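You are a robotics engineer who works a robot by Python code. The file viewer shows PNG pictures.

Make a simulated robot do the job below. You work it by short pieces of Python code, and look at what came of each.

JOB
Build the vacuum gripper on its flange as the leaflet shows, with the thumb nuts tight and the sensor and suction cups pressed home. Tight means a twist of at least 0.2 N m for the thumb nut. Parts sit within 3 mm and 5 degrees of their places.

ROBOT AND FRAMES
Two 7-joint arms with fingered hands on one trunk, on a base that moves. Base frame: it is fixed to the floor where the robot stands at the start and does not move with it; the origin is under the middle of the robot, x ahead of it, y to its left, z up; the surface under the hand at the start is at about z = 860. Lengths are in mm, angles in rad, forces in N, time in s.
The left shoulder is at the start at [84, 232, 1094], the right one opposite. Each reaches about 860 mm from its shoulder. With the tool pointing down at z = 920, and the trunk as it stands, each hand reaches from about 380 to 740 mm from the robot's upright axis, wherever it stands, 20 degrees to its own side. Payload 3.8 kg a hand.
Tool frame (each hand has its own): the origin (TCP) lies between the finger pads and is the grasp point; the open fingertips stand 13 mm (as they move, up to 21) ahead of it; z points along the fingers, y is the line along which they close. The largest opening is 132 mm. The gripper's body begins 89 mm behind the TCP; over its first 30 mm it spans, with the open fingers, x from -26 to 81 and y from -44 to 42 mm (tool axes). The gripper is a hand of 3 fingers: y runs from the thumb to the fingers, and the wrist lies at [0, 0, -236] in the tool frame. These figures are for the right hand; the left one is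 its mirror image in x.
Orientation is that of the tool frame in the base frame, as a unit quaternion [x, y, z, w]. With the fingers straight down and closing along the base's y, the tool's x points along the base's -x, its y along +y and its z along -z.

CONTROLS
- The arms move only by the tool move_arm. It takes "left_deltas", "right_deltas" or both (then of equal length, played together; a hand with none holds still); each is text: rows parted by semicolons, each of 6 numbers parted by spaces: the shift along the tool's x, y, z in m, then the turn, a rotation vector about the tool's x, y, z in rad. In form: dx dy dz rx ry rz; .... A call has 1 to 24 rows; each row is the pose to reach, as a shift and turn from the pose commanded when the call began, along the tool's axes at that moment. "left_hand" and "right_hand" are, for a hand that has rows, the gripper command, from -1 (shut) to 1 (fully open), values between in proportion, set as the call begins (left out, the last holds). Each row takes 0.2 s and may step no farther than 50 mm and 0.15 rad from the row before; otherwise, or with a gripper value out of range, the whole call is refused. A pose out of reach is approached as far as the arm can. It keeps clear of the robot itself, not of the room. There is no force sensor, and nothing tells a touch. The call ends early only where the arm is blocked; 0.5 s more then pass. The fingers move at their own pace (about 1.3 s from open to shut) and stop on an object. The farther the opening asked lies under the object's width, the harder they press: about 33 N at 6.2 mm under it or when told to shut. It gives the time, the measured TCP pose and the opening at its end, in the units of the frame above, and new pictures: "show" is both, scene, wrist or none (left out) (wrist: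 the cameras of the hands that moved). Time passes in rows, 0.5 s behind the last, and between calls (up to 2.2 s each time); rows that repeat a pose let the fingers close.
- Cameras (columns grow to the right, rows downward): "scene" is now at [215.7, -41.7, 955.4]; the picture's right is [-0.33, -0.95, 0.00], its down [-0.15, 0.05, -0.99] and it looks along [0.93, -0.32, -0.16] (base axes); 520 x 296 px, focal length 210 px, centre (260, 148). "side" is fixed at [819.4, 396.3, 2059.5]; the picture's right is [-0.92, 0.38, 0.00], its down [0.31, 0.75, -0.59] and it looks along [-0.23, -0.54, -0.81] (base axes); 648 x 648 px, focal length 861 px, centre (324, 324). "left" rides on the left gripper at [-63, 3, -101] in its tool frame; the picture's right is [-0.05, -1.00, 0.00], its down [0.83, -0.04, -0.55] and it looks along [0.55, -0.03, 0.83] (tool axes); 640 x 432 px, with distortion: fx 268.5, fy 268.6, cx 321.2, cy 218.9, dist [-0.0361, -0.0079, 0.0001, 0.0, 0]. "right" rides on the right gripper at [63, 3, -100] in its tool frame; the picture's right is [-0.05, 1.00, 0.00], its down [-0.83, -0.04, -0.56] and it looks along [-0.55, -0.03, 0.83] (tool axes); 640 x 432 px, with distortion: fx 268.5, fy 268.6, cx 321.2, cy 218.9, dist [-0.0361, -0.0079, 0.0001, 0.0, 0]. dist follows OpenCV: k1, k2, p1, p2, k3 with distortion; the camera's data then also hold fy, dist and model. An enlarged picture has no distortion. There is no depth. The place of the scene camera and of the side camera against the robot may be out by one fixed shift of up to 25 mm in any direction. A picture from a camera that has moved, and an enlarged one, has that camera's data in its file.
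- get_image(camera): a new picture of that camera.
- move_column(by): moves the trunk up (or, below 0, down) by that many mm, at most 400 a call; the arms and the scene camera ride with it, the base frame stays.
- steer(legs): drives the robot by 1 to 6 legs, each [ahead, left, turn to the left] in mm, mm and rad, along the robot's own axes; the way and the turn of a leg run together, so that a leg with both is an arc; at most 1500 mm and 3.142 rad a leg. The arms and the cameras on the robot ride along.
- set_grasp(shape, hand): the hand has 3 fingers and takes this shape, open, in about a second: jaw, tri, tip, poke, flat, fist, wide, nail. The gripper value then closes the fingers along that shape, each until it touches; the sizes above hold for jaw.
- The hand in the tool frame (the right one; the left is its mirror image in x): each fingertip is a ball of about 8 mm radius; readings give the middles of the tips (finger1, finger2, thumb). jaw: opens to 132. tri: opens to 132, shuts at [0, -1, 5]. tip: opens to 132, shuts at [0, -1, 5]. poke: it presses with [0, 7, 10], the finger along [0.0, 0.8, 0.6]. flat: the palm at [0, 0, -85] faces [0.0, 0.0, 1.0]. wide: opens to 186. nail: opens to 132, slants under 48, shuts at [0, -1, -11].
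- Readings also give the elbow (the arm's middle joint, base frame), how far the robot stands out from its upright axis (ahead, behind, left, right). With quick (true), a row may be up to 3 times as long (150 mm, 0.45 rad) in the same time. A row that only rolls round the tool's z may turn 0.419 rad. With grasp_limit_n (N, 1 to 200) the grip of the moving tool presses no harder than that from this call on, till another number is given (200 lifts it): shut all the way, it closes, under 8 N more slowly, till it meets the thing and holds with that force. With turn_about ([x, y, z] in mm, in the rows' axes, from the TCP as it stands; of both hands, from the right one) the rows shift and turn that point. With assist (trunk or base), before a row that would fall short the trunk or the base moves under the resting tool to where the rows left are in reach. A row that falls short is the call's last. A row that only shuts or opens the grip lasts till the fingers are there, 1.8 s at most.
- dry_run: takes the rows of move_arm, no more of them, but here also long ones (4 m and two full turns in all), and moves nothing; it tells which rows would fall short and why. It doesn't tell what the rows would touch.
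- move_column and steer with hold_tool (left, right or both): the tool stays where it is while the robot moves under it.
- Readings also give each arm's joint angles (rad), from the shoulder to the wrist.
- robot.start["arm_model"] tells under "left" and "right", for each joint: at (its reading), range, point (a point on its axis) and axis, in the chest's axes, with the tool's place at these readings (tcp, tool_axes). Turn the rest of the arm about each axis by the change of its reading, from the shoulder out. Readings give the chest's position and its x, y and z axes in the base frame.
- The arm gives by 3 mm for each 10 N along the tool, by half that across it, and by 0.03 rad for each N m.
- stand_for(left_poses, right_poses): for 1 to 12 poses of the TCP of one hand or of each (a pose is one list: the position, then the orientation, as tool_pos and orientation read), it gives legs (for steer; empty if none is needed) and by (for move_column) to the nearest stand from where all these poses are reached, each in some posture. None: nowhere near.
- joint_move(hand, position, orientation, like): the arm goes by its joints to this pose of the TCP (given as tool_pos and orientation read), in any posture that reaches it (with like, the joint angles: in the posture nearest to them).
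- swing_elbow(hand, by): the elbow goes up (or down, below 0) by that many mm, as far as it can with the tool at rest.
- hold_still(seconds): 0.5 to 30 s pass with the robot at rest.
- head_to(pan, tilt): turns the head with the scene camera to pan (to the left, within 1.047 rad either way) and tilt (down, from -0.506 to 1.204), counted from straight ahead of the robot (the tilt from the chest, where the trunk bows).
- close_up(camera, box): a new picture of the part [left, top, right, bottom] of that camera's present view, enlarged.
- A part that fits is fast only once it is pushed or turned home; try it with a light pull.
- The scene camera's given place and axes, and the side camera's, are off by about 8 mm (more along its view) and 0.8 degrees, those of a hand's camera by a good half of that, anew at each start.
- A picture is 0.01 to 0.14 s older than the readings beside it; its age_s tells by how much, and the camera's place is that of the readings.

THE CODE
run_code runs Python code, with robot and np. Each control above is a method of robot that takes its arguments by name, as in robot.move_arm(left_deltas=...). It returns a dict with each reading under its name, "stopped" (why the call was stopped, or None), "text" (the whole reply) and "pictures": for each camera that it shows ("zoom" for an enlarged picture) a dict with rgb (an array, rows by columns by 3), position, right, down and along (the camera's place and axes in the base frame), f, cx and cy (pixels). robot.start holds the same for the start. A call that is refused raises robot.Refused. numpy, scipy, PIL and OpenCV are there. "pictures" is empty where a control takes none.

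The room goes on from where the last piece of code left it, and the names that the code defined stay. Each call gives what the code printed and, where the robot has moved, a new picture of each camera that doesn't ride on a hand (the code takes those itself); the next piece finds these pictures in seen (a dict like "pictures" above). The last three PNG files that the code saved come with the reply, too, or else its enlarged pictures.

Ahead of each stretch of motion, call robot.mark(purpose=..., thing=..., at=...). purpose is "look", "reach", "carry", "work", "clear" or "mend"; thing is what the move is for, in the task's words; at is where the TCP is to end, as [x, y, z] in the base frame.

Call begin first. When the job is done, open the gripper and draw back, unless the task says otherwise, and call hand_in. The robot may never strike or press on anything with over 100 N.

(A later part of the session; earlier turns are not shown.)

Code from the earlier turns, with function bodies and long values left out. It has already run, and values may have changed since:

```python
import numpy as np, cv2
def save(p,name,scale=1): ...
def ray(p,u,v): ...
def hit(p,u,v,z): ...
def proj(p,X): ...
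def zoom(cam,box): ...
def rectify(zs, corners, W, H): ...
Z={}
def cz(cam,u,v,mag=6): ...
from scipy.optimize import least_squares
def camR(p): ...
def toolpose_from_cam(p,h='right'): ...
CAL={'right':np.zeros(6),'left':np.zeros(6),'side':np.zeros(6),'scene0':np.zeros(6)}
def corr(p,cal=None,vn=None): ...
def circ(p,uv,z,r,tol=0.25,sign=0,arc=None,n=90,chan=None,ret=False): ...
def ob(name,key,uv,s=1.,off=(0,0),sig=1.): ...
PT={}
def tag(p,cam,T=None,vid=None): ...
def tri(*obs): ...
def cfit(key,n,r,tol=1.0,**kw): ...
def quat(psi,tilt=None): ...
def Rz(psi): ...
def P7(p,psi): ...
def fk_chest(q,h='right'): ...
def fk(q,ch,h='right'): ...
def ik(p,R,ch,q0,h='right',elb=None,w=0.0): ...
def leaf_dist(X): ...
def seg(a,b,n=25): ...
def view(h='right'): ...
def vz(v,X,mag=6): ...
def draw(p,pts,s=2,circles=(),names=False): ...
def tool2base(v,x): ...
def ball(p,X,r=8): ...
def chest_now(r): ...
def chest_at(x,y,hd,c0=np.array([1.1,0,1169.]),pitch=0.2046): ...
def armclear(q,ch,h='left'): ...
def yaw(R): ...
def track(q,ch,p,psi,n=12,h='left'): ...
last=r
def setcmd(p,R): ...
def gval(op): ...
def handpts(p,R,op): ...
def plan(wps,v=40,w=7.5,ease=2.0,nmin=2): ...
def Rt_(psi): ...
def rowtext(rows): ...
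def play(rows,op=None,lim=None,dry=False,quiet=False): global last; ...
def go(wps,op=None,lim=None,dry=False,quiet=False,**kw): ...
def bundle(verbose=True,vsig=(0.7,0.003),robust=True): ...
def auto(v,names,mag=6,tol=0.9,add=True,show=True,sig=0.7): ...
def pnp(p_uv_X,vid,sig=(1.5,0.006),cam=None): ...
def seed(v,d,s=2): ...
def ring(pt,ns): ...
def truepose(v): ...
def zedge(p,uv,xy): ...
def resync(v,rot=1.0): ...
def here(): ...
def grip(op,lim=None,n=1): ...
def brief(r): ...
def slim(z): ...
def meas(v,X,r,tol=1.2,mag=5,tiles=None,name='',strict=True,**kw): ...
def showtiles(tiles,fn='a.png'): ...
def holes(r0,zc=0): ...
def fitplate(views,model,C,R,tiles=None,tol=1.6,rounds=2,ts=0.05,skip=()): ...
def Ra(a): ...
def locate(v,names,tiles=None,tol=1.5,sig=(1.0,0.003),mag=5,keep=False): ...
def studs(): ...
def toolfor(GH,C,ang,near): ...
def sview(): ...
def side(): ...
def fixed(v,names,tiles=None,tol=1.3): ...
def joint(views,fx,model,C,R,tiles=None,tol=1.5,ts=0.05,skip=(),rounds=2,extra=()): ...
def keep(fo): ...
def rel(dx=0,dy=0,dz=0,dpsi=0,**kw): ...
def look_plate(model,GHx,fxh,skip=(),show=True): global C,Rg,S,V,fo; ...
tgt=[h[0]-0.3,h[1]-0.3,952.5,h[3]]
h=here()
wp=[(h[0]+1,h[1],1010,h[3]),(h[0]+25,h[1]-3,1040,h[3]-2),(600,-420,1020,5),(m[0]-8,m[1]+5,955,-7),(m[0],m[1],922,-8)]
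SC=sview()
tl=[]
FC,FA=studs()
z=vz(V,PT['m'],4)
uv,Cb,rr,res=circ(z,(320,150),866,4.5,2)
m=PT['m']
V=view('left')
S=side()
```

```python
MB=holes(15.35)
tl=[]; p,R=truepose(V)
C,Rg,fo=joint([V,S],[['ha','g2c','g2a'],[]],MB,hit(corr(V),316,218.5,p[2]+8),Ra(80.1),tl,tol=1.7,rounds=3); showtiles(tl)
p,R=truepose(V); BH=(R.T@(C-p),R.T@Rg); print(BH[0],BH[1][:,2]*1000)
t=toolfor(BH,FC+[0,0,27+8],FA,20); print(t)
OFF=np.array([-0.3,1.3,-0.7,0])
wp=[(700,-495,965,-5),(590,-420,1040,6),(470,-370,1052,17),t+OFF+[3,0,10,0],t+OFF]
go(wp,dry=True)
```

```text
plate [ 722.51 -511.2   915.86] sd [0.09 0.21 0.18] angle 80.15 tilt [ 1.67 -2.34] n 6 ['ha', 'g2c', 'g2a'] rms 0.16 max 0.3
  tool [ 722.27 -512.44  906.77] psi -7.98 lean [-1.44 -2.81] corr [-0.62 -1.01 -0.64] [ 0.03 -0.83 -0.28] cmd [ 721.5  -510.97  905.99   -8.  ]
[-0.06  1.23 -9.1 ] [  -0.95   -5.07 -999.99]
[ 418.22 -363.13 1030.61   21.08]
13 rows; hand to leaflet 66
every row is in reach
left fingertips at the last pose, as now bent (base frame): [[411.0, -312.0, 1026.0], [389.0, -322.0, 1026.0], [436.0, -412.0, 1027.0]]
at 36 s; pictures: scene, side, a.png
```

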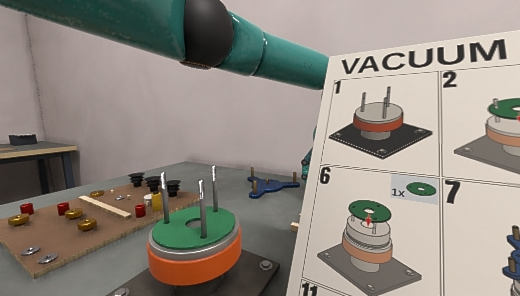

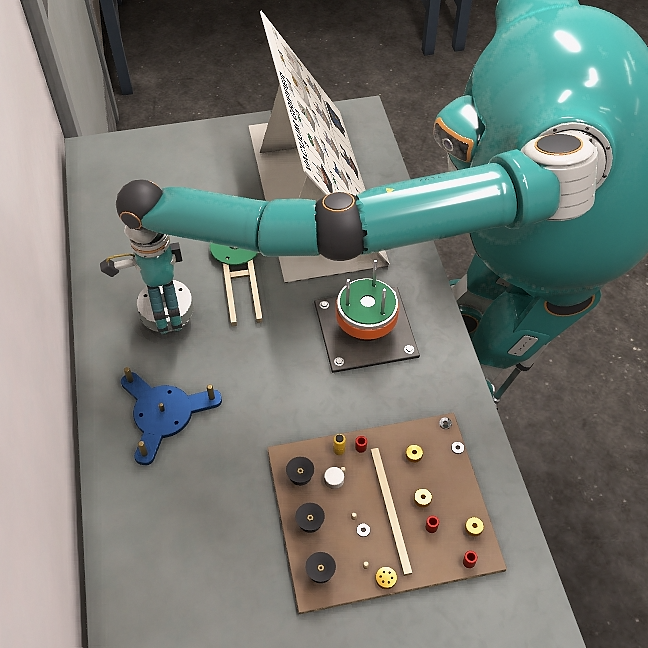

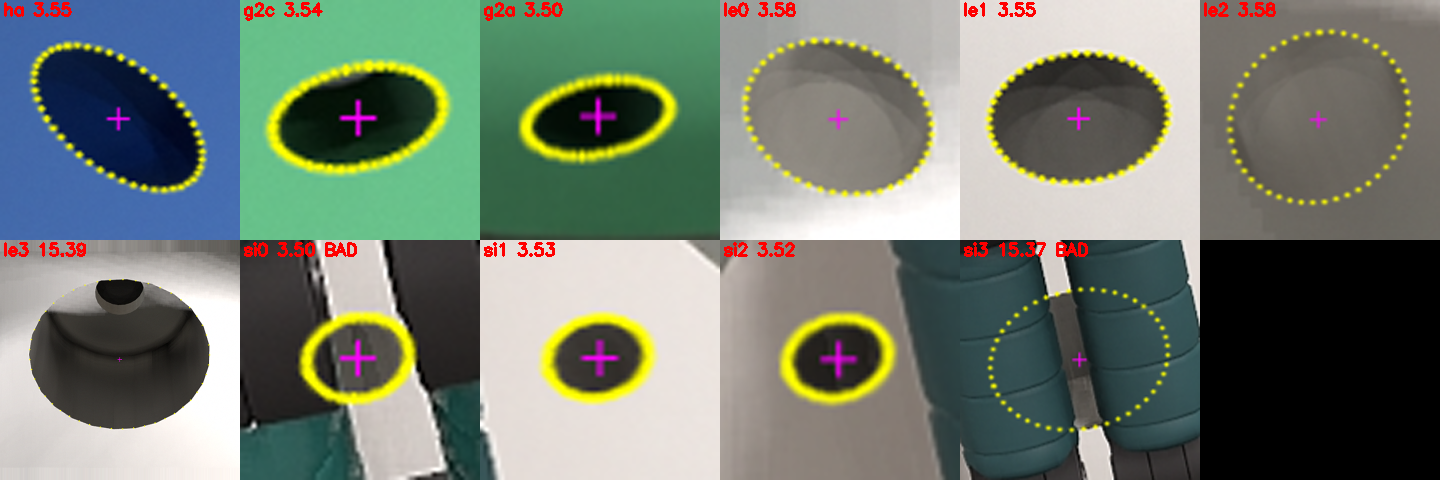

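```python
OFF=np.array([-1.0,1.7,-0.7,0])
wp=[(700,-495,965,-5),(590,-420,1040,6),(470,-370,1052,17),t+OFF+[3,0,11,0],t+OFF]
go(wp,v=36)
LASTVN=np.array([0.5,0.3,0,0,0,0])
off,da=look_plate(MB,BH,['w1','w2','e1','e2','g2a'])
SC=sview(); save(vz(SC,FC+[0,0,0],2.6),'c.png',2.4)
```

```text
t 38.8 pos [417.5, -364.7, 1032.3] cmd [ 417.2 -361.4 1029.9] psi 20.7/21.1 lean [0. 0.] open 82.0 tips [[-12.0, 50.3, 5.1], [12.3, 49.0, 5.2], [-0.5, -52.4, 3.8]]
   q [ 1.8   1.72 -1.33  2.42 -1.22  1.49  0.29] elbow [368.2, -69.1, 1282.9] leaf 202  
plate [ 419.58 -362.56 1040.19] sd [0.11 0.15 0.17] angle 108.97 tilt [ 0.47 -3.17] n 8 ['w1', 'w2', 'e1', 'e2', 'g2a'] rms 0.23 max 0.8
  tool [ 419.76 -363.82 1031.1 ] psi 20.80 lean [ 0.96 -0.71] corr [-0.52  0.22  0.93] [ 0.55 -1.9   0.99] cmd [ 417.22 -361.43 1029.91   21.08]
off [ 1.74 -0.6  35.49] dang -0.23 in hand [-0.29  1.23 -9.1 ]
at 39 s; pictures: scene, side, a.png, c.png
```

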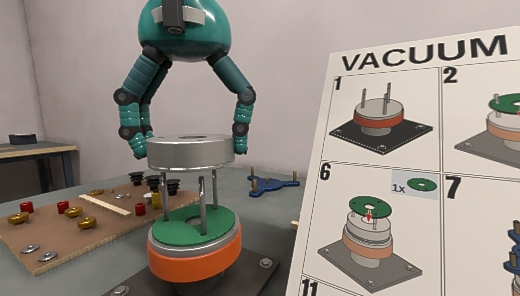

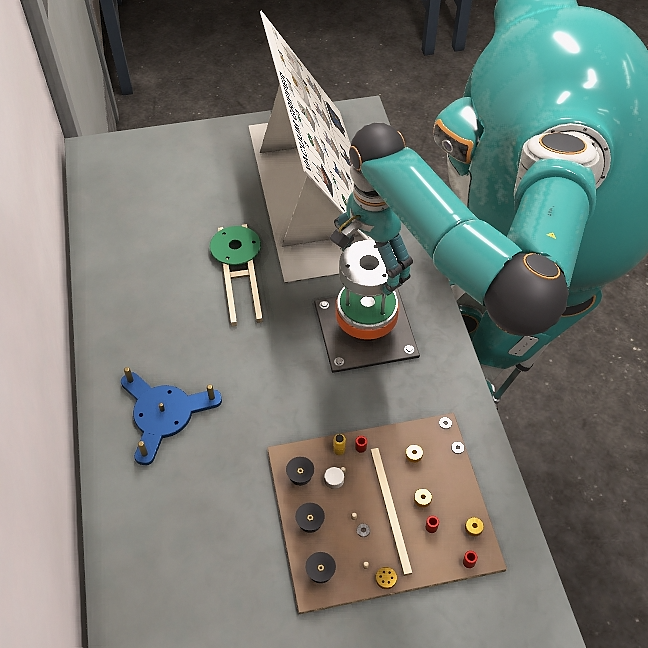

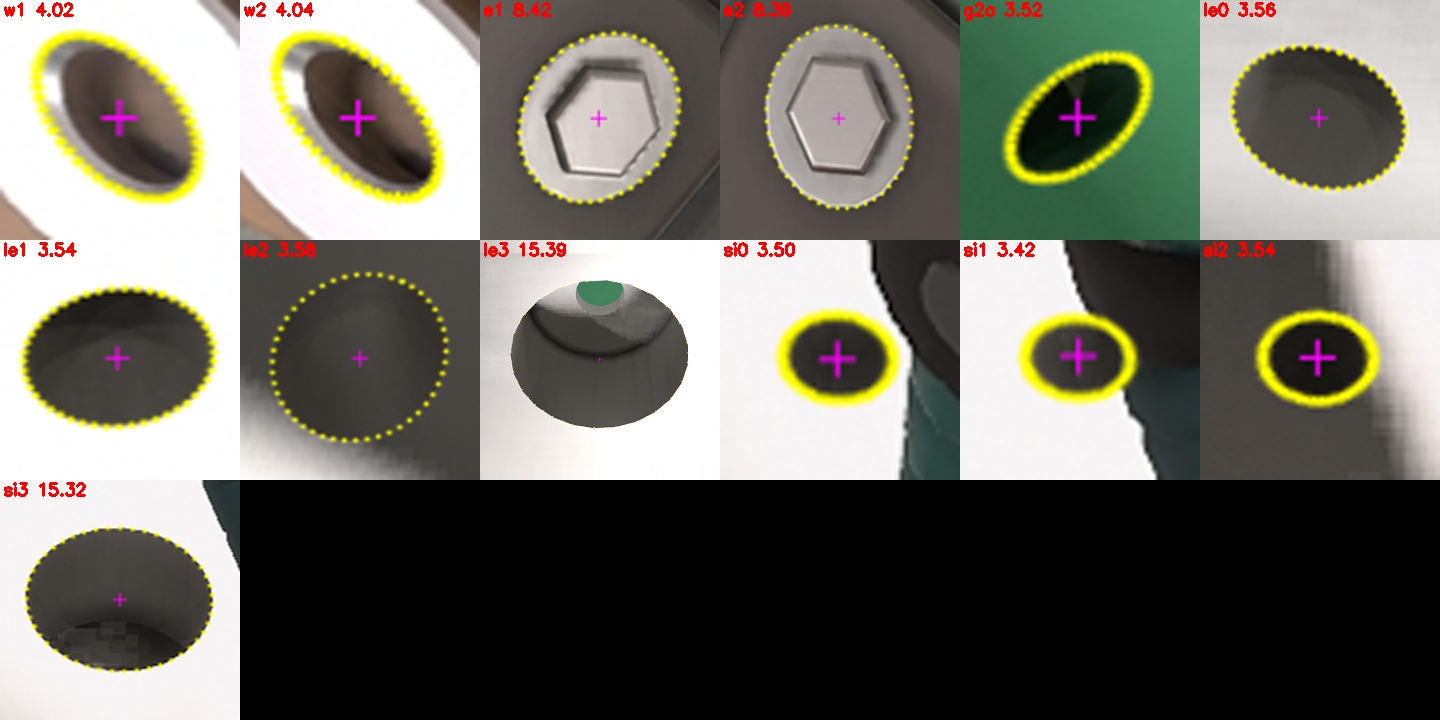

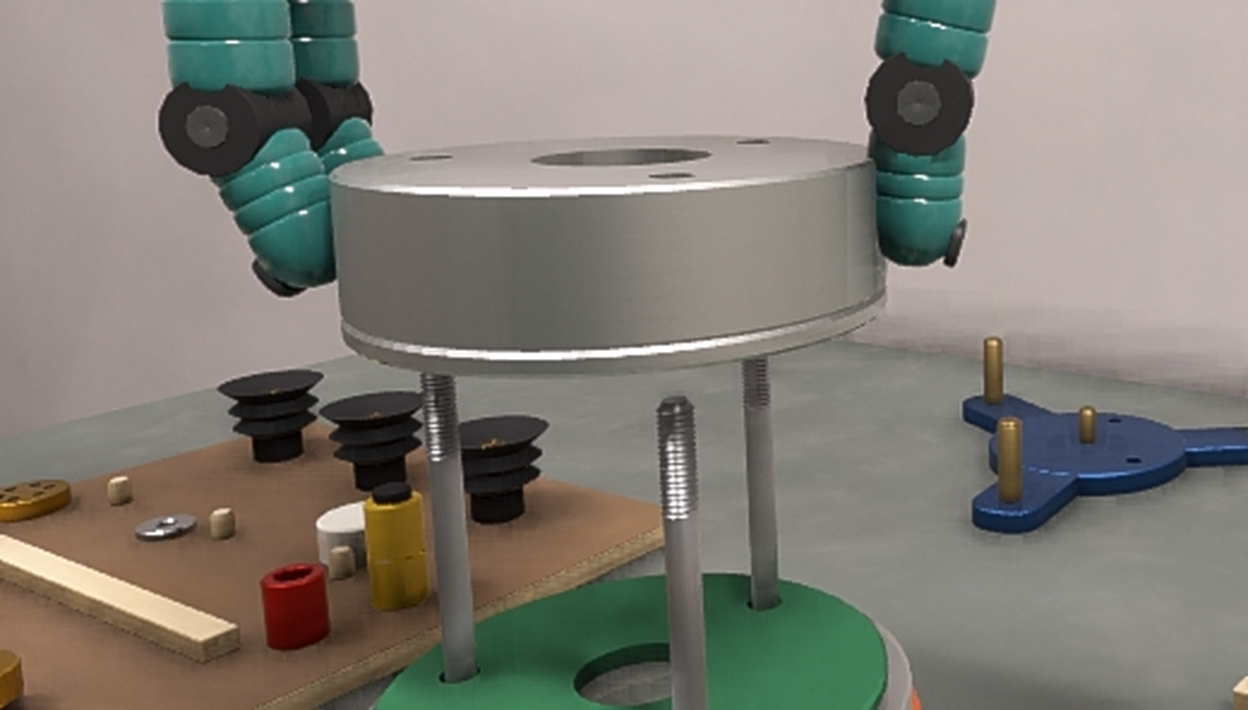

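```python
rel(-1.8,0.5,-7,0.2,v=4)
off,da=look_plate(MB,BH,['w1','w2','e1','e2','g2a'],show=False)
```

```text
t 39.9 pos [415.3, -363.9, 1023.5] cmd [ 415.4 -360.9 1022.9] psi 21.2/21.3 lean [-2. -0.] open 82.0 tips [[-12.0, 50.3, 5.1], [12.3, 49.0, 5.2], [-0.5, -52.4, 3.8]]
   q [ 1.78  1.73 -1.33  2.43 -1.24  1.47  0.3 ] elbow [367.0, -67.0, 1277.9] leaf 198  
plate [ 416.79 -361.51 1032.2 ] sd [0.11 0.14 0.17] angle 109.43 tilt [ 2.79 -2.98] n 8 ['w1', 'w2', 'e1', 'e2', 'g2a'] rms 0.18 max 0.5
  tool [ 416.96 -362.76 1023.12] psi 21.28 lean [-1.06 -1.18] corr [0.04 0.3  0.34] [ 0.12 -1.86 -0.11] cmd [ 415.42 -360.93 1022.91   21.28]
off [-1.04  0.46 27.5 ] dang 0.23 in hand [-0.29  1.22 -9.09]
at 40 s; pictures: scene, side, 419_zoom.png, 420_zoom.png, 421_zoom.png
```

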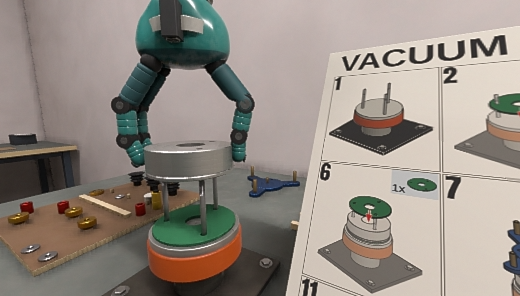

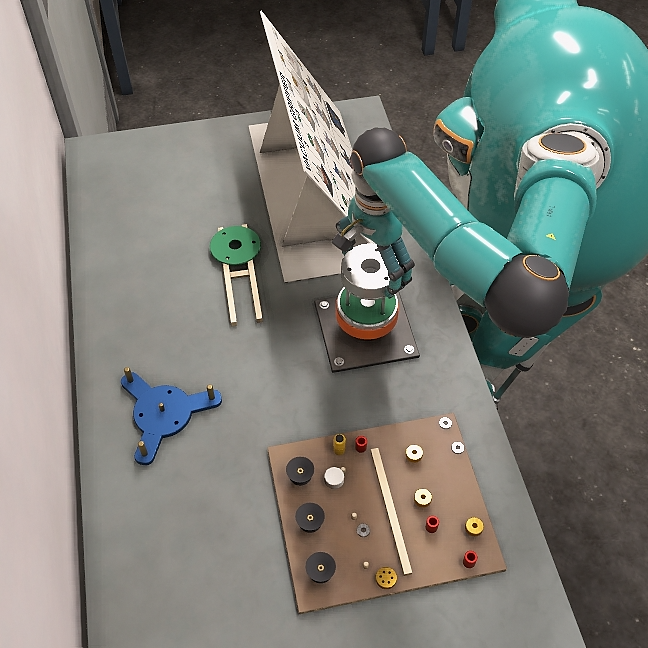

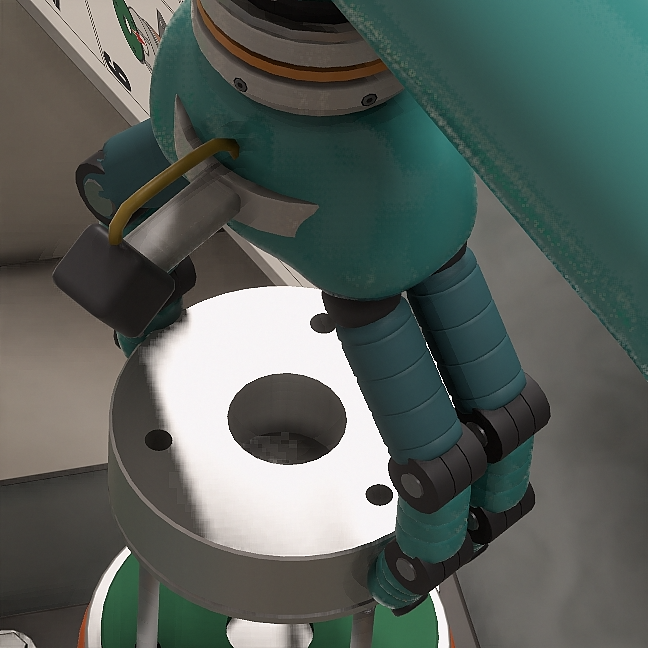

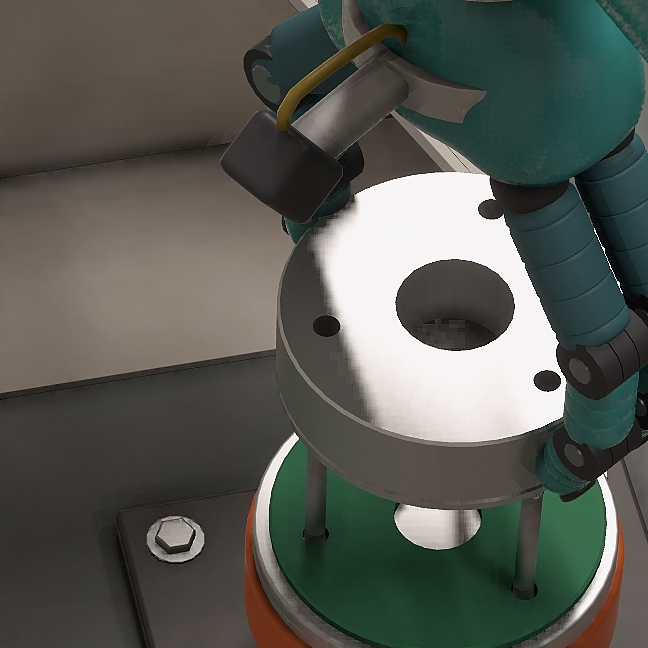

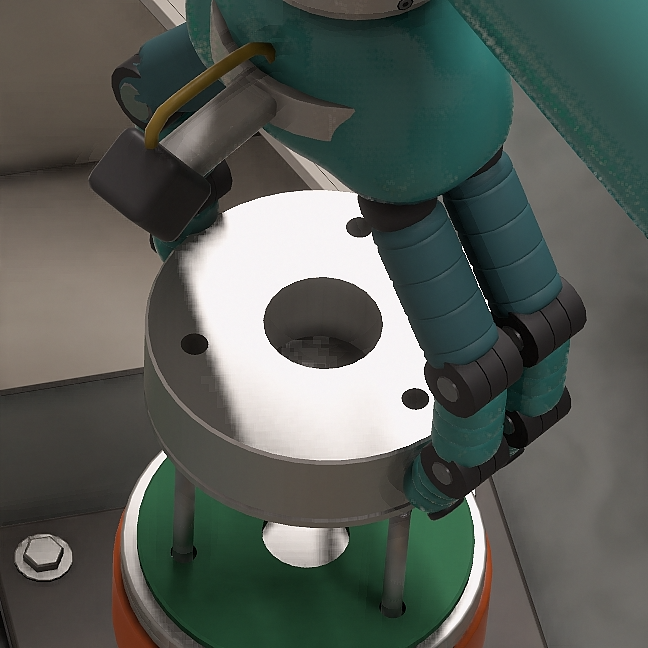

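```python
h=here()
play([h+[0.7,-0.3,-0.3,-0.1],h+[0.8,-0.35,-2,-0.1],h+[0.8,-0.35,-4.5,-0.1],h+[0.8,-0.35,-7.5,-0.1]])
off,da=look_plate(MB,BH,['w1','w2','e1','e2','g2a'],show=False)
SC=sview(); save(vz(SC,FC+[0,0,0],2.6),'c.png',1.5)
```

```text
t 40.9 pos [414.5, -362.8, 1016.5] cmd [ 416.2 -361.3 1015.4] psi 21.2/21.2 lean [-2. -0.] open 81.9 tips [[-12.0, 50.3, 5.1], [12.3, 49.0, 5.2], [-0.5, -52.4, 3.8]]
   q [ 1.76  1.72 -1.34  2.44 -1.26  1.45  0.31] elbow [369.6, -67.9, 1281.2] leaf 193  
plate [ 416.72 -361.9  1025.08] sd [0.11 0.14 0.16] angle 109.33 tilt [-8.73 -5.76] n 8 ['w1', 'w2', 'e1', 'e2', 'g2a'] rms 0.23 max 0.4
  tool [ 416.9  -363.1  1015.99] psi 21.22 lean [-0.51 -1.77] corr [-0.34 -1.45  1.25] [ 1.36 -0.78  0.66] cmd [ 416.22 -361.28 1015.41   21.18]
off [-1.11  0.06 20.38] dang 0.13 in hand [-0.26  1.17 -9.1 ]
at 41 s; pictures: scene, side, c.png
```

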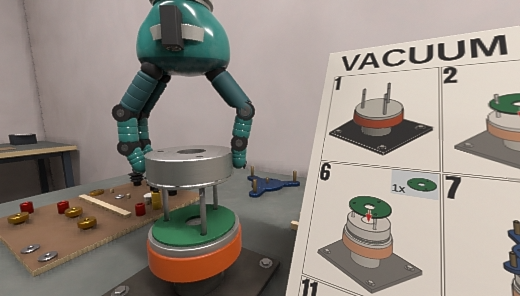

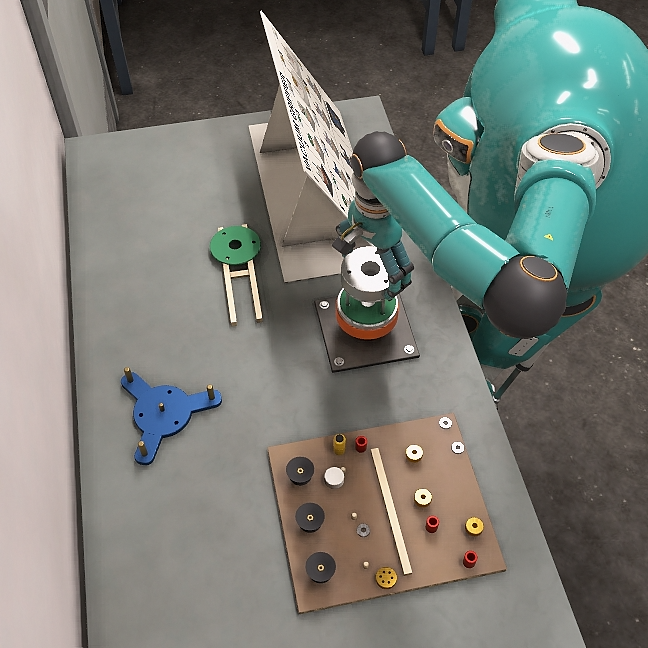

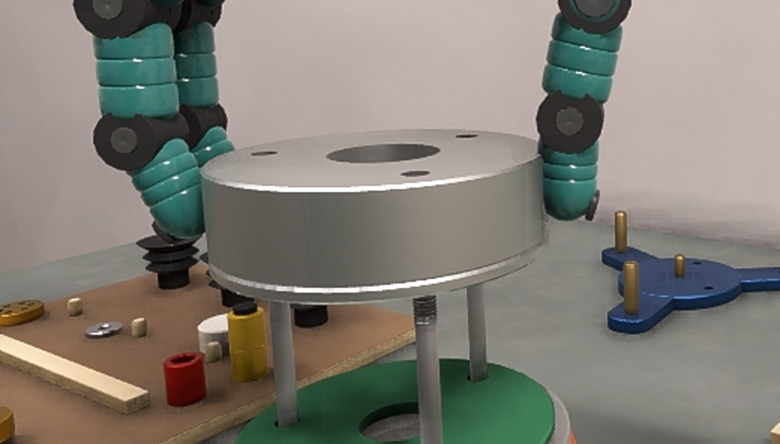

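```python
h=here()
go([h+[0.8,0,-10,0],(h[0]+0.8,h[1],961.0,h[3])],v=8)
V=view('left'); save(V,'a.png',1.5); SC=sview(); save(vz(SC,FC+[0,0,-40],2.6),'c.png',2)
p,R=truepose(V); C,Rg,fo=joint([V,side()],[['w1','e1','e2','At','Bt','Ct'],[]],MB[3:],p+R@BH[0],R@BH[1],None,tol=1.7,rounds=3,ts=0.003)
```

```text
t 43.0 pos [418.0, -363.1, 963.0] cmd [ 417.  -361.3  961. ] psi 21.2/21.2 lean [0. 0.] open 81.9 tips [[-12.0, 50.3, 5.1], [12.3, 49.0, 5.2], [-0.5, -52.4, 3.8]]
   q [ 1.65  1.68 -1.44  2.46 -1.44  1.33  0.34] elbow [376.5, -73.0, 1266.7] leaf 164  
plate [ 418.55 -361.46  971.34] sd [0.22 0.12 0.36] angle 109.31 tilt [-0. -0.] n 2 ['e1', 'e2', 'At', 'Bt', 'Ct'] rms 0.28 max 0.5
  tool [ 418.71 -362.67  962.2 ] psi 21.19 lean [ 0.45 -2.86] corr [-0.9  -0.77  0.57] [-0.35 -0.11  0.09] cmd [ 417.02 -361.28  961.     21.18]
at 43 s; pictures: scene, side, a.png, c.png
```

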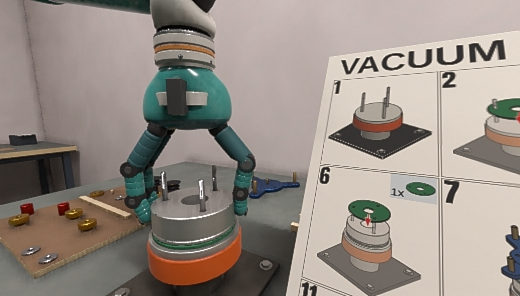

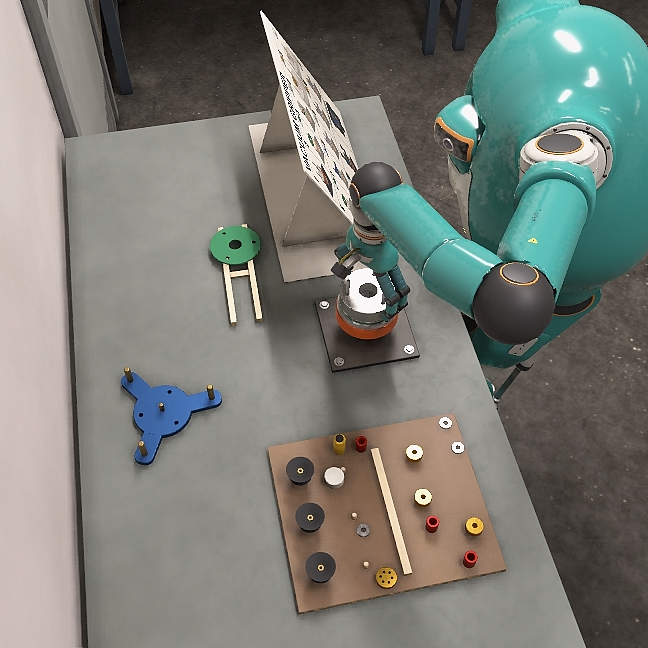

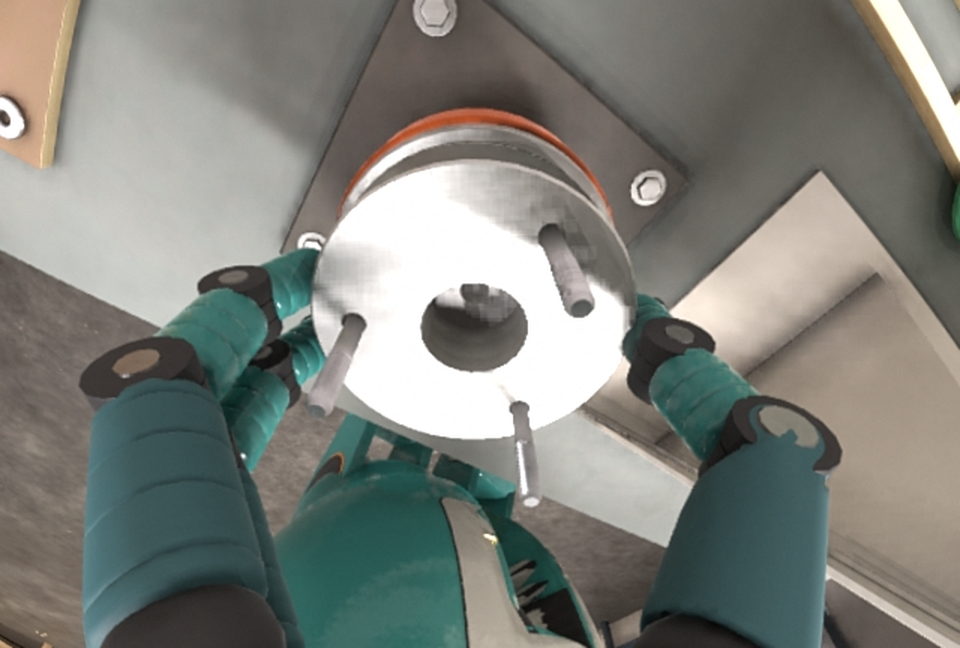

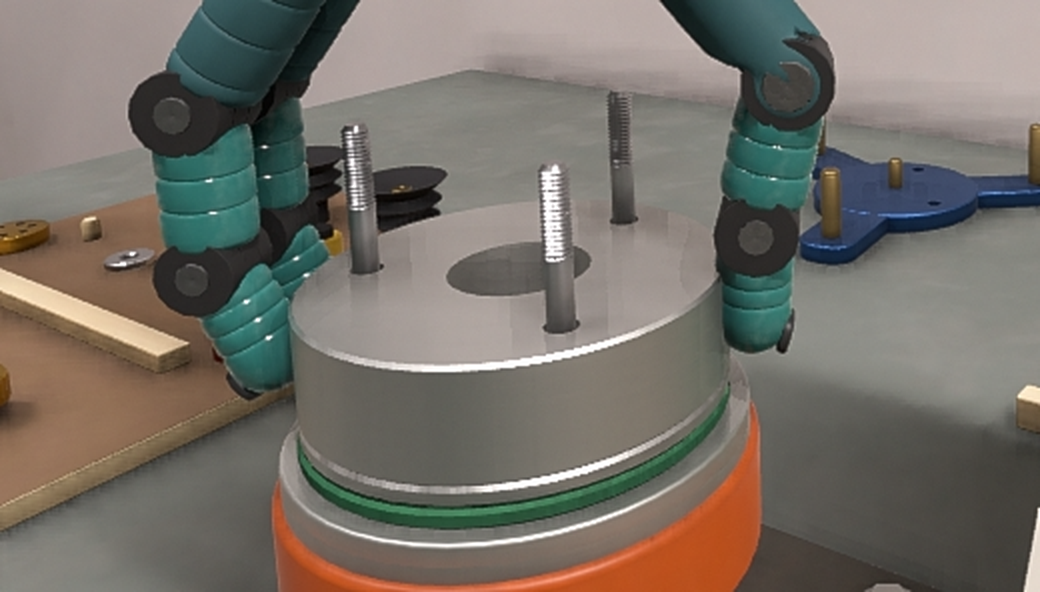

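```python
keep(fo)
robot.mark(purpose='clear',thing='grey body',at=[420,-360,1035])
h=here()
play(np.vstack([h,h,plan([(h[0]+2,h[1]+2,1032,h[3])],v=30)]),op=104)
V=view('left'); S=side(); tl=[]; p,R=truepose(V)
CB,_,fo=joint([V,S],[['w1','w2','e1','e2','At','Bt','Ct'],[]],MB[3:],np.r_[FC[:2],970.7],np.eye(3),tl,tol=1.7,rounds=3,ts=0.003); keep(fo)
bundle(False); FC,FA=studs(); print(FC,CAL['left'][:3])
for n in 'val fil w1 w2 w3 n1 n2 n3 sl1 sl2 sl3 sen cup1 cup2 cup3 peg2 peg3'.split(): print(n,PT[n].round(1),end='; ')
z=Z['c_t2']; 
for nm,uv in dict(washer_bottom=((456/2.4),(1322-710)/2.4),).items(): pass
def topview(zs,x0,x1,y0,y1,z,s=5):
    X,Y=np.meshgrid(np.arange(x1,x0,-1/s),np.arange(y1,y0,-1/s),indexing='ij'); P=np.stack([X,Y,X*0+z],-1).reshape(-1,3)
    out=np.zeros(X.shape+(3,),np.uint8)
    for p in zs:
        uv=(proj(corr(p),P).reshape(X.shape+(2,))-0.5).astype(np.float32); im=cv2.remap(p['rgb'],uv[...,0],uv[...,1],cv2.INTER_LINEAR)
        m=(uv>1).all(-1)&(uv[...,0]<p['rgb'].shape[1]-2)&(uv[...,1]<p['rgb'].shape[0]-2); out[m]=im[m]
    return out
k=1.5*1932/1944
def sp(key,uv,off,z): return hit(corr(Z[key]),(uv[0]-off[0])/k,(uv[1]-off[1])/k,z)
# tray height from the washer's near bottom edge and the strip's end in the low camera
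z=Z['c_t2']; o=corr(z)['position']
for n,uv,r_ in (('w2',(560,1308-710),9.8),('n1',(660,973-710),7.0)):
    d=PT[n][:2]-o[:2]; d/=np.linalg.norm(d); print(n,'bottom',zedge(z,np.array(uv)/2.4,PT[n][:2]-d*r_))
z=Z['c_t1']
for n,uv,r_ in (('fil',(519,414),14.9),('sl1',(958,447),8.7),('cup1',(662,306),10.5)):
    d=PT[n][:2]-o[:2]; d/=np.linalg.norm(d); print(n,'bottom',zedge(z,np.array(uv)/2.4,PT[n][:2]-d*r_))
print([sp('s_t4',u,(966,966),877).round(1) for u in ((1038,1800),(1108,1783))],[sp('s_t1',u,(0,0),877).round(1) for u in ((895,298),(958,287),(645,473))])
save(topview([Z['s_t1'],Z['s_t2'],Z['s_t3'],Z['s_t4']],360,700,-220,110,875,3),'a.png')
```

```text
t 45.8 pos [418.2, -359.7, 1034.6] cmd [ 419.  -359.3 1032. ] psi 21.2/21.2 lean [-0.  2.] open 103.2 tips [[-11.6, 60.2, 5.8], [12.8, 60.8, 6.0], [-0.4, -61.9, 4.4]]
   q [ 1.77  1.74 -1.31  2.41 -1.22  1.49  0.28] elbow [359.3, -64.1, 1286.6] leaf 206  
plate [ 418.58 -361.45  971.43] sd [0.16 0.14 0.41] angle -0.00 tilt [-0. -0.] n 2 ['w1', 'w2', 'e1', 'e2', 'At', 'Bt', 'Ct'] rms 0.22 max 0.5
  tool [ 419.34 -358.66 1032.66] psi 21.26 lean [ 0.06 -1.62] corr [ 0.42 -0.24 -0.36] [-0.24 -0.25 -1.28] cmd [ 419.02 -359.28 1032.     21.18]
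[ 418.03 -361.79 1004.68] [-2.85 -1.19 -2.46]
val [570.7  47.  878.5]; fil [ 579.  -120.2  885.8]; w1 [ 380.  -142.2  874.4]; w2 [382.4 -96.4 874.4]; w3 [570.9 -30.4 874.4]; n1 [ 451.3 -109.5  886.6]; n2 [471.6 -39.2 886.6]; n3 [422.9  29.6 886.6]; sl1 [ 519.4 -155.   892.2]; sl2 [477.3   2.9 892.2]; sl3 [451.6  70.1 892.2]; sen [ 552.3 -163.7  910. ]; cup1 [ 625.4 -140.   905.5]; cup2 [639.3 -66.4 905.5]; cup3 [653.3   7.  905.5]; peg2 [575.3 -54.9 880.2]; peg3 [589.2  18.6 880.2]; w2 bottom 870.4702995696416
n1 bottom 870.5936375313811
fil bottom 871.4816063412422
sl1 bottom 870.8515858273049
cup1 bottom 871.6281980548014
[array([545.7,  52.2, 877. ]), array([534.4,  54. , 877. ])] [array([ 507.8, -143.4,  877. ]), array([ 497. , -141.2,  877. ]), array([ 560.5, -129.6,  877. ])]
at 46 s; pictures: scene, side, a.png
```

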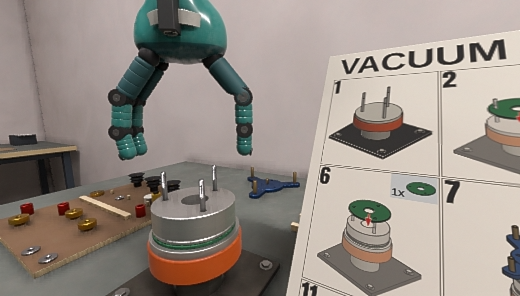

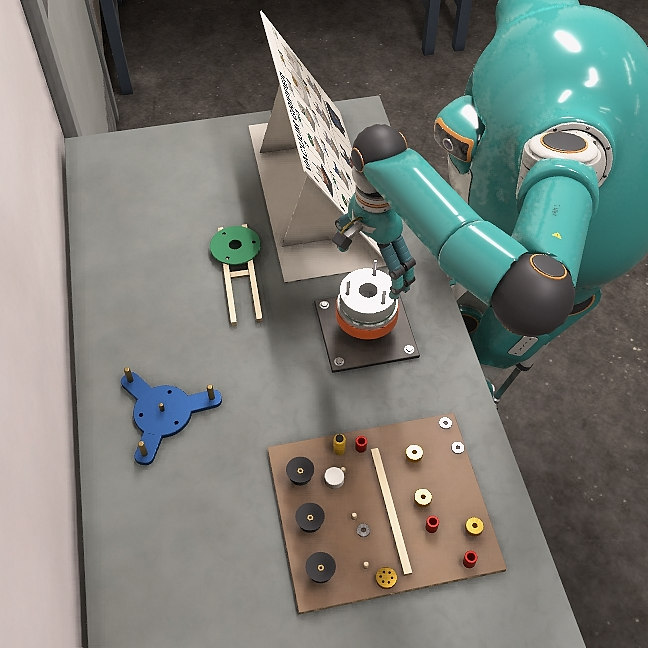

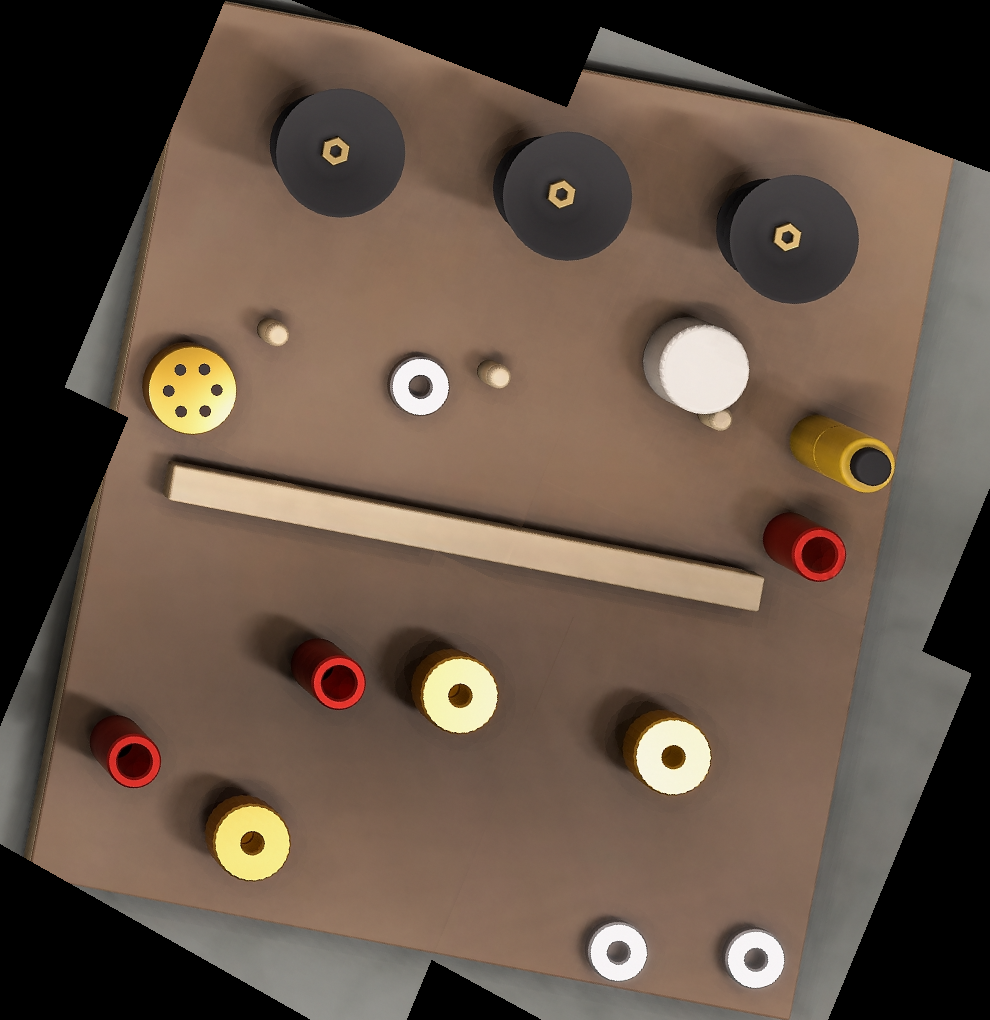

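```python
v_=PT['val']
robot.mark(purpose='reach',thing='brass disc',at=[v_[0],v_[1],884])
go((452,-272,1025,22),op=36,v=30)
V=view('left'); SC=sview(); p,R=truepose(V)
z=vz(SC,p+[0,0,25],4); tips=np.array(last['left_fingertips'])
save(draw(z,sum([list(ball(z,tool2base(V,t))[::3]) for t in tips],[]),2.6),'a.png'); save(V,'b.png',2)
```

```text
t 47.5 pos [450.8, -273.5, 1025.7] cmd [ 452. -272. 1025.] psi 21.8/22.0 lean [-3. -5.] open 38.2 tips [[-11.9, 25.0, 4.7], [12.4, 25.4, 4.8], [0.1, -28.8, 3.7]]
   q [ 1.65  1.99 -1.34  2.32 -1.25  1.46 -0.09] elbow [295.6, -19.3, 1286.6] leaf 264
at 47 s; pictures: scene, side, a.png, b.png
```

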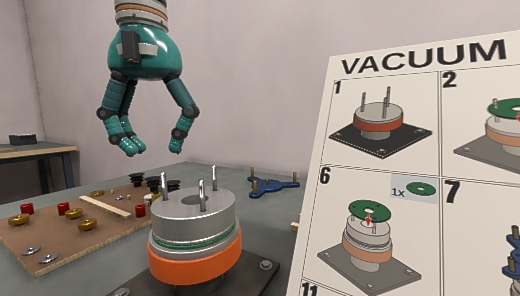

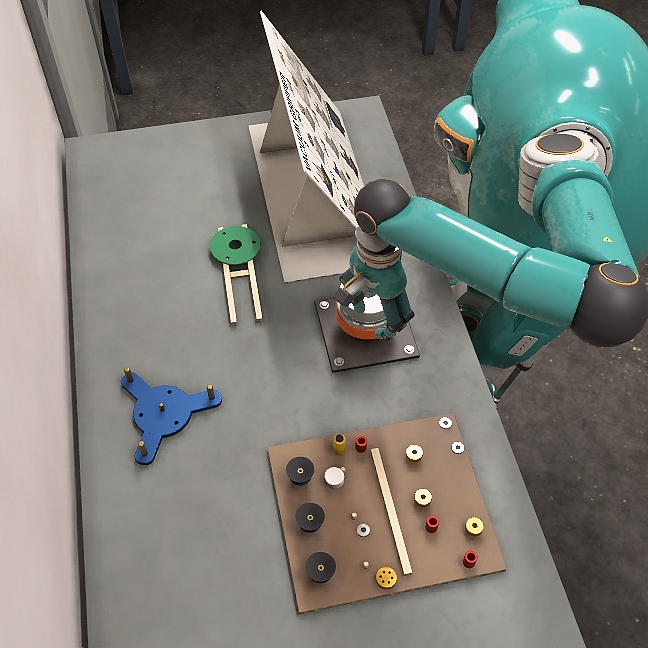

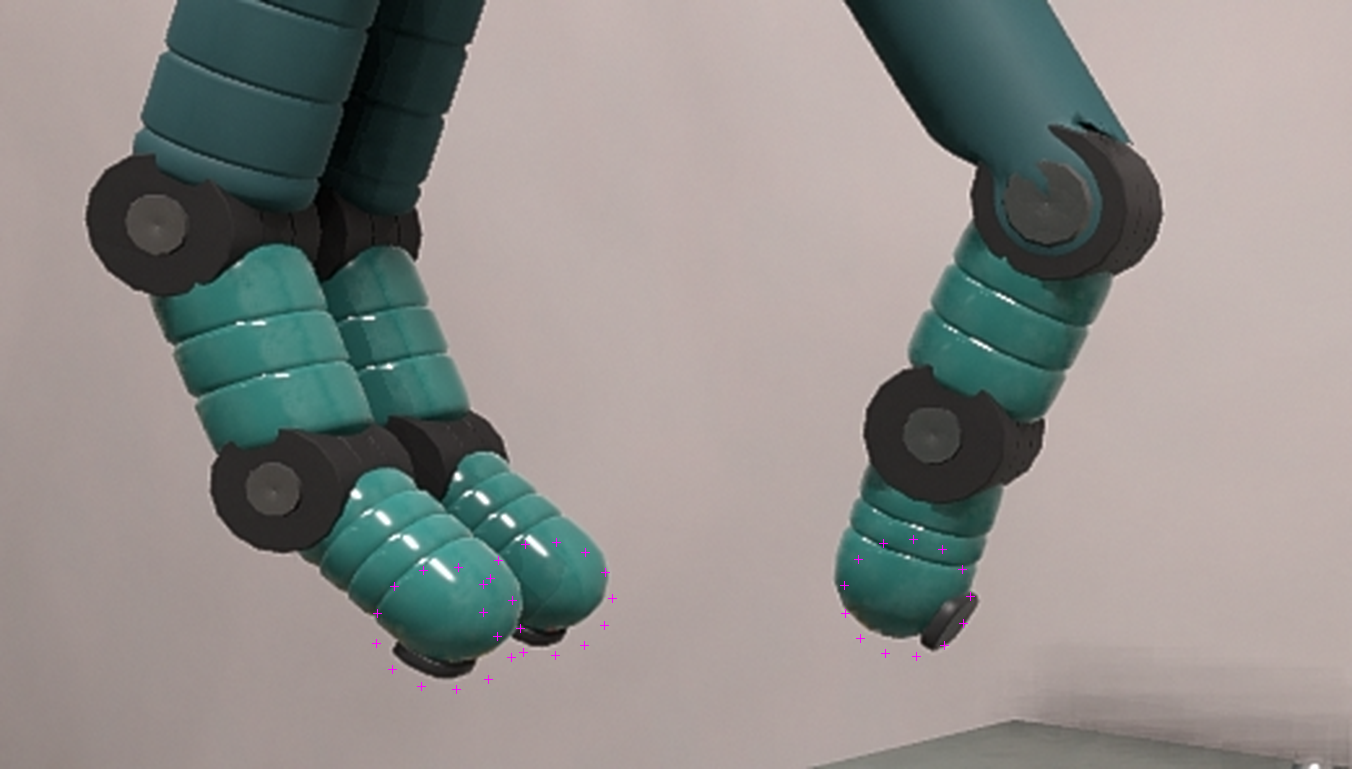

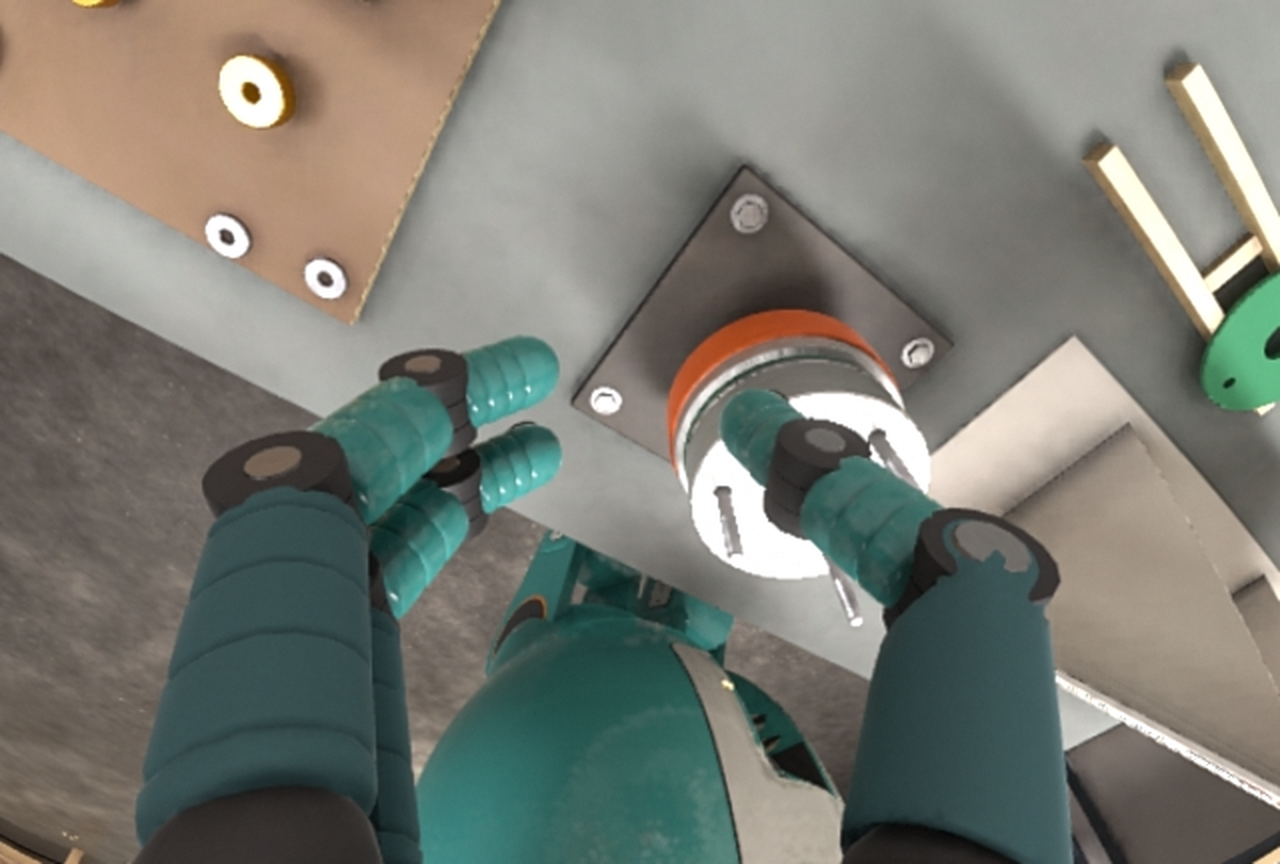

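```python
tl=[]; locate(V,['w1','w2','n1','e1','e2','e3','g2a'],tl,keep=True)
zS=z
def trayray(p,uv):
    o,d=ray(corr(p),*uv); P,R=truepose(V); return R.T@(o-P),R.T@d
def cap(uvh,uvs,xc):
    oh,dh=trayray(V,(np.array(uvh)+0.5)/2-0.5); os_,ds=trayray(zS,np.array(uvs)/2.6)
    def f(w):
        a=oh+dh*(-(xc+w[0])-oh[0])/dh[0]; b=os_+ds*((xc+w[0])-os_[0])/ds[0]; return (a-b)[1:]
    s=least_squares(f,[9]); a=oh+dh*(-(xc+s.x[0])-oh[0])/dh[0]; print('halfwidth %.1f'%s.x[0],a[1:],s.fun)
cap((424,363),(273,489),12); cap((273,462),(156,224),12); cap((824,440),(932,435),0); cap((992,547),(1046,203),0)
for nm,uv,x in (('ball f',(450,590),12),('ball t',(905,570),0),('nail f front',(474,664),12),('nail f low',(445,678),12),('nail t',(935,649),0)):
    o,d=trayray(zS,np.array(uv)/2.6); print(nm,(o+d*(x-o[0])/d[0]))
```

```text
located ['w1', 'w2', 'n1', 'e1', 'e2', 'e3', 'g2a'] corr [ 1.06 -0.31  0.85] [-0.14  0.29  0.06] rms 0.19 pos [ 453.7  -272.66 1024.61] psi 21.75 lean [-3.11 -4.74]
halfwidth 7.2 [ 40.88 -13.2 ] [-1.52  0.17]
halfwidth 7.6 [ 50.87 -45.7 ] [-1.61  0.49]
halfwidth 8.5 [-35.68 -18.31] [-0.22 -0.15]
halfwidth 9.9 [-52.45 -48.08] [-0.07 -0.09]
ball f [12.   26.12  0.8 ]
ball t [  0.   -27.73   0.83]
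nail f front [12.   24.04 10.6 ]
nail f low [12.   27.89 12.39]
nail t [  0.   -31.02  11.83]
at 47 s; pictures: 542_zoom.png, 543_zoom.png, 544_zoom.png
```

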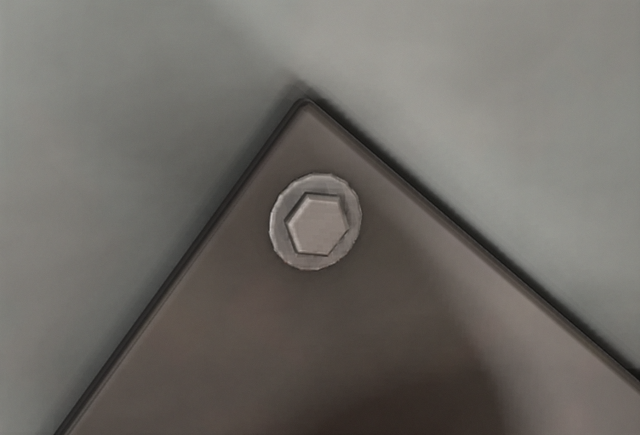

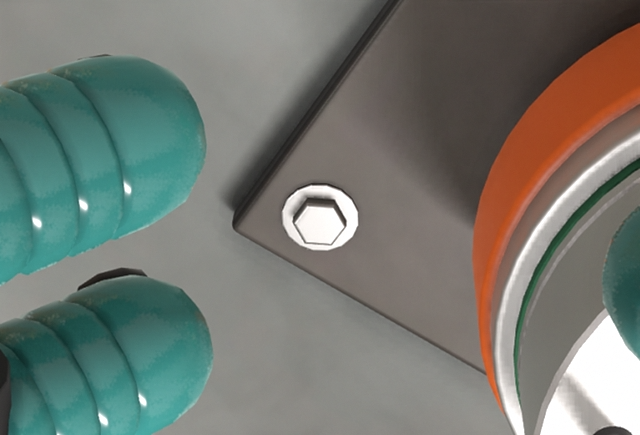

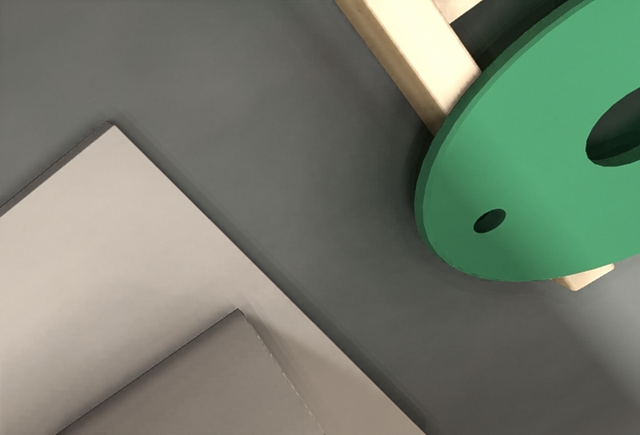

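```python
def tcp_for(X,off,psi): return np.r_[np.array(X)-Rz(psi)@np.array(off,float),psi]
t=tcp_for([v_[0],v_[1],905],[-5.5,-1,0],-12)
wp=[(520,-90,990,2),t+[-3,-8,22,1],t]
go(wp,dry=True); go(wp)
V=view('left'); save(draw(V,['val','peg3','w3','sl2','sl3','n2','n3','cup3']),'a.png')
```

```text
12 rows; hand to leaflet 189
every row is in reach
left fingertips at the last pose, as now bent (base frame): [[582.0, 69.0, 901.0], [559.0, 74.0, 901.0], [559.0, 19.0, 902.0]]
t 50.3 pos [565.2, 49.8, 905.3] cmd [565.5  49.1 905. ] psi -12.1/-12.0 lean [ 2. -2.] open 35.3 tips [[-11.8, 26.2, 5.1], [11.9, 26.0, 5.7], [1.5, -26.8, 3.9]]
   q [ 1.45  1.96 -1.92  1.27 -1.01  1.09 -1.94] elbow [301.7, -17.6, 1263.8] leaf 350
at 50 s; pictures: scene, side, a.png
```

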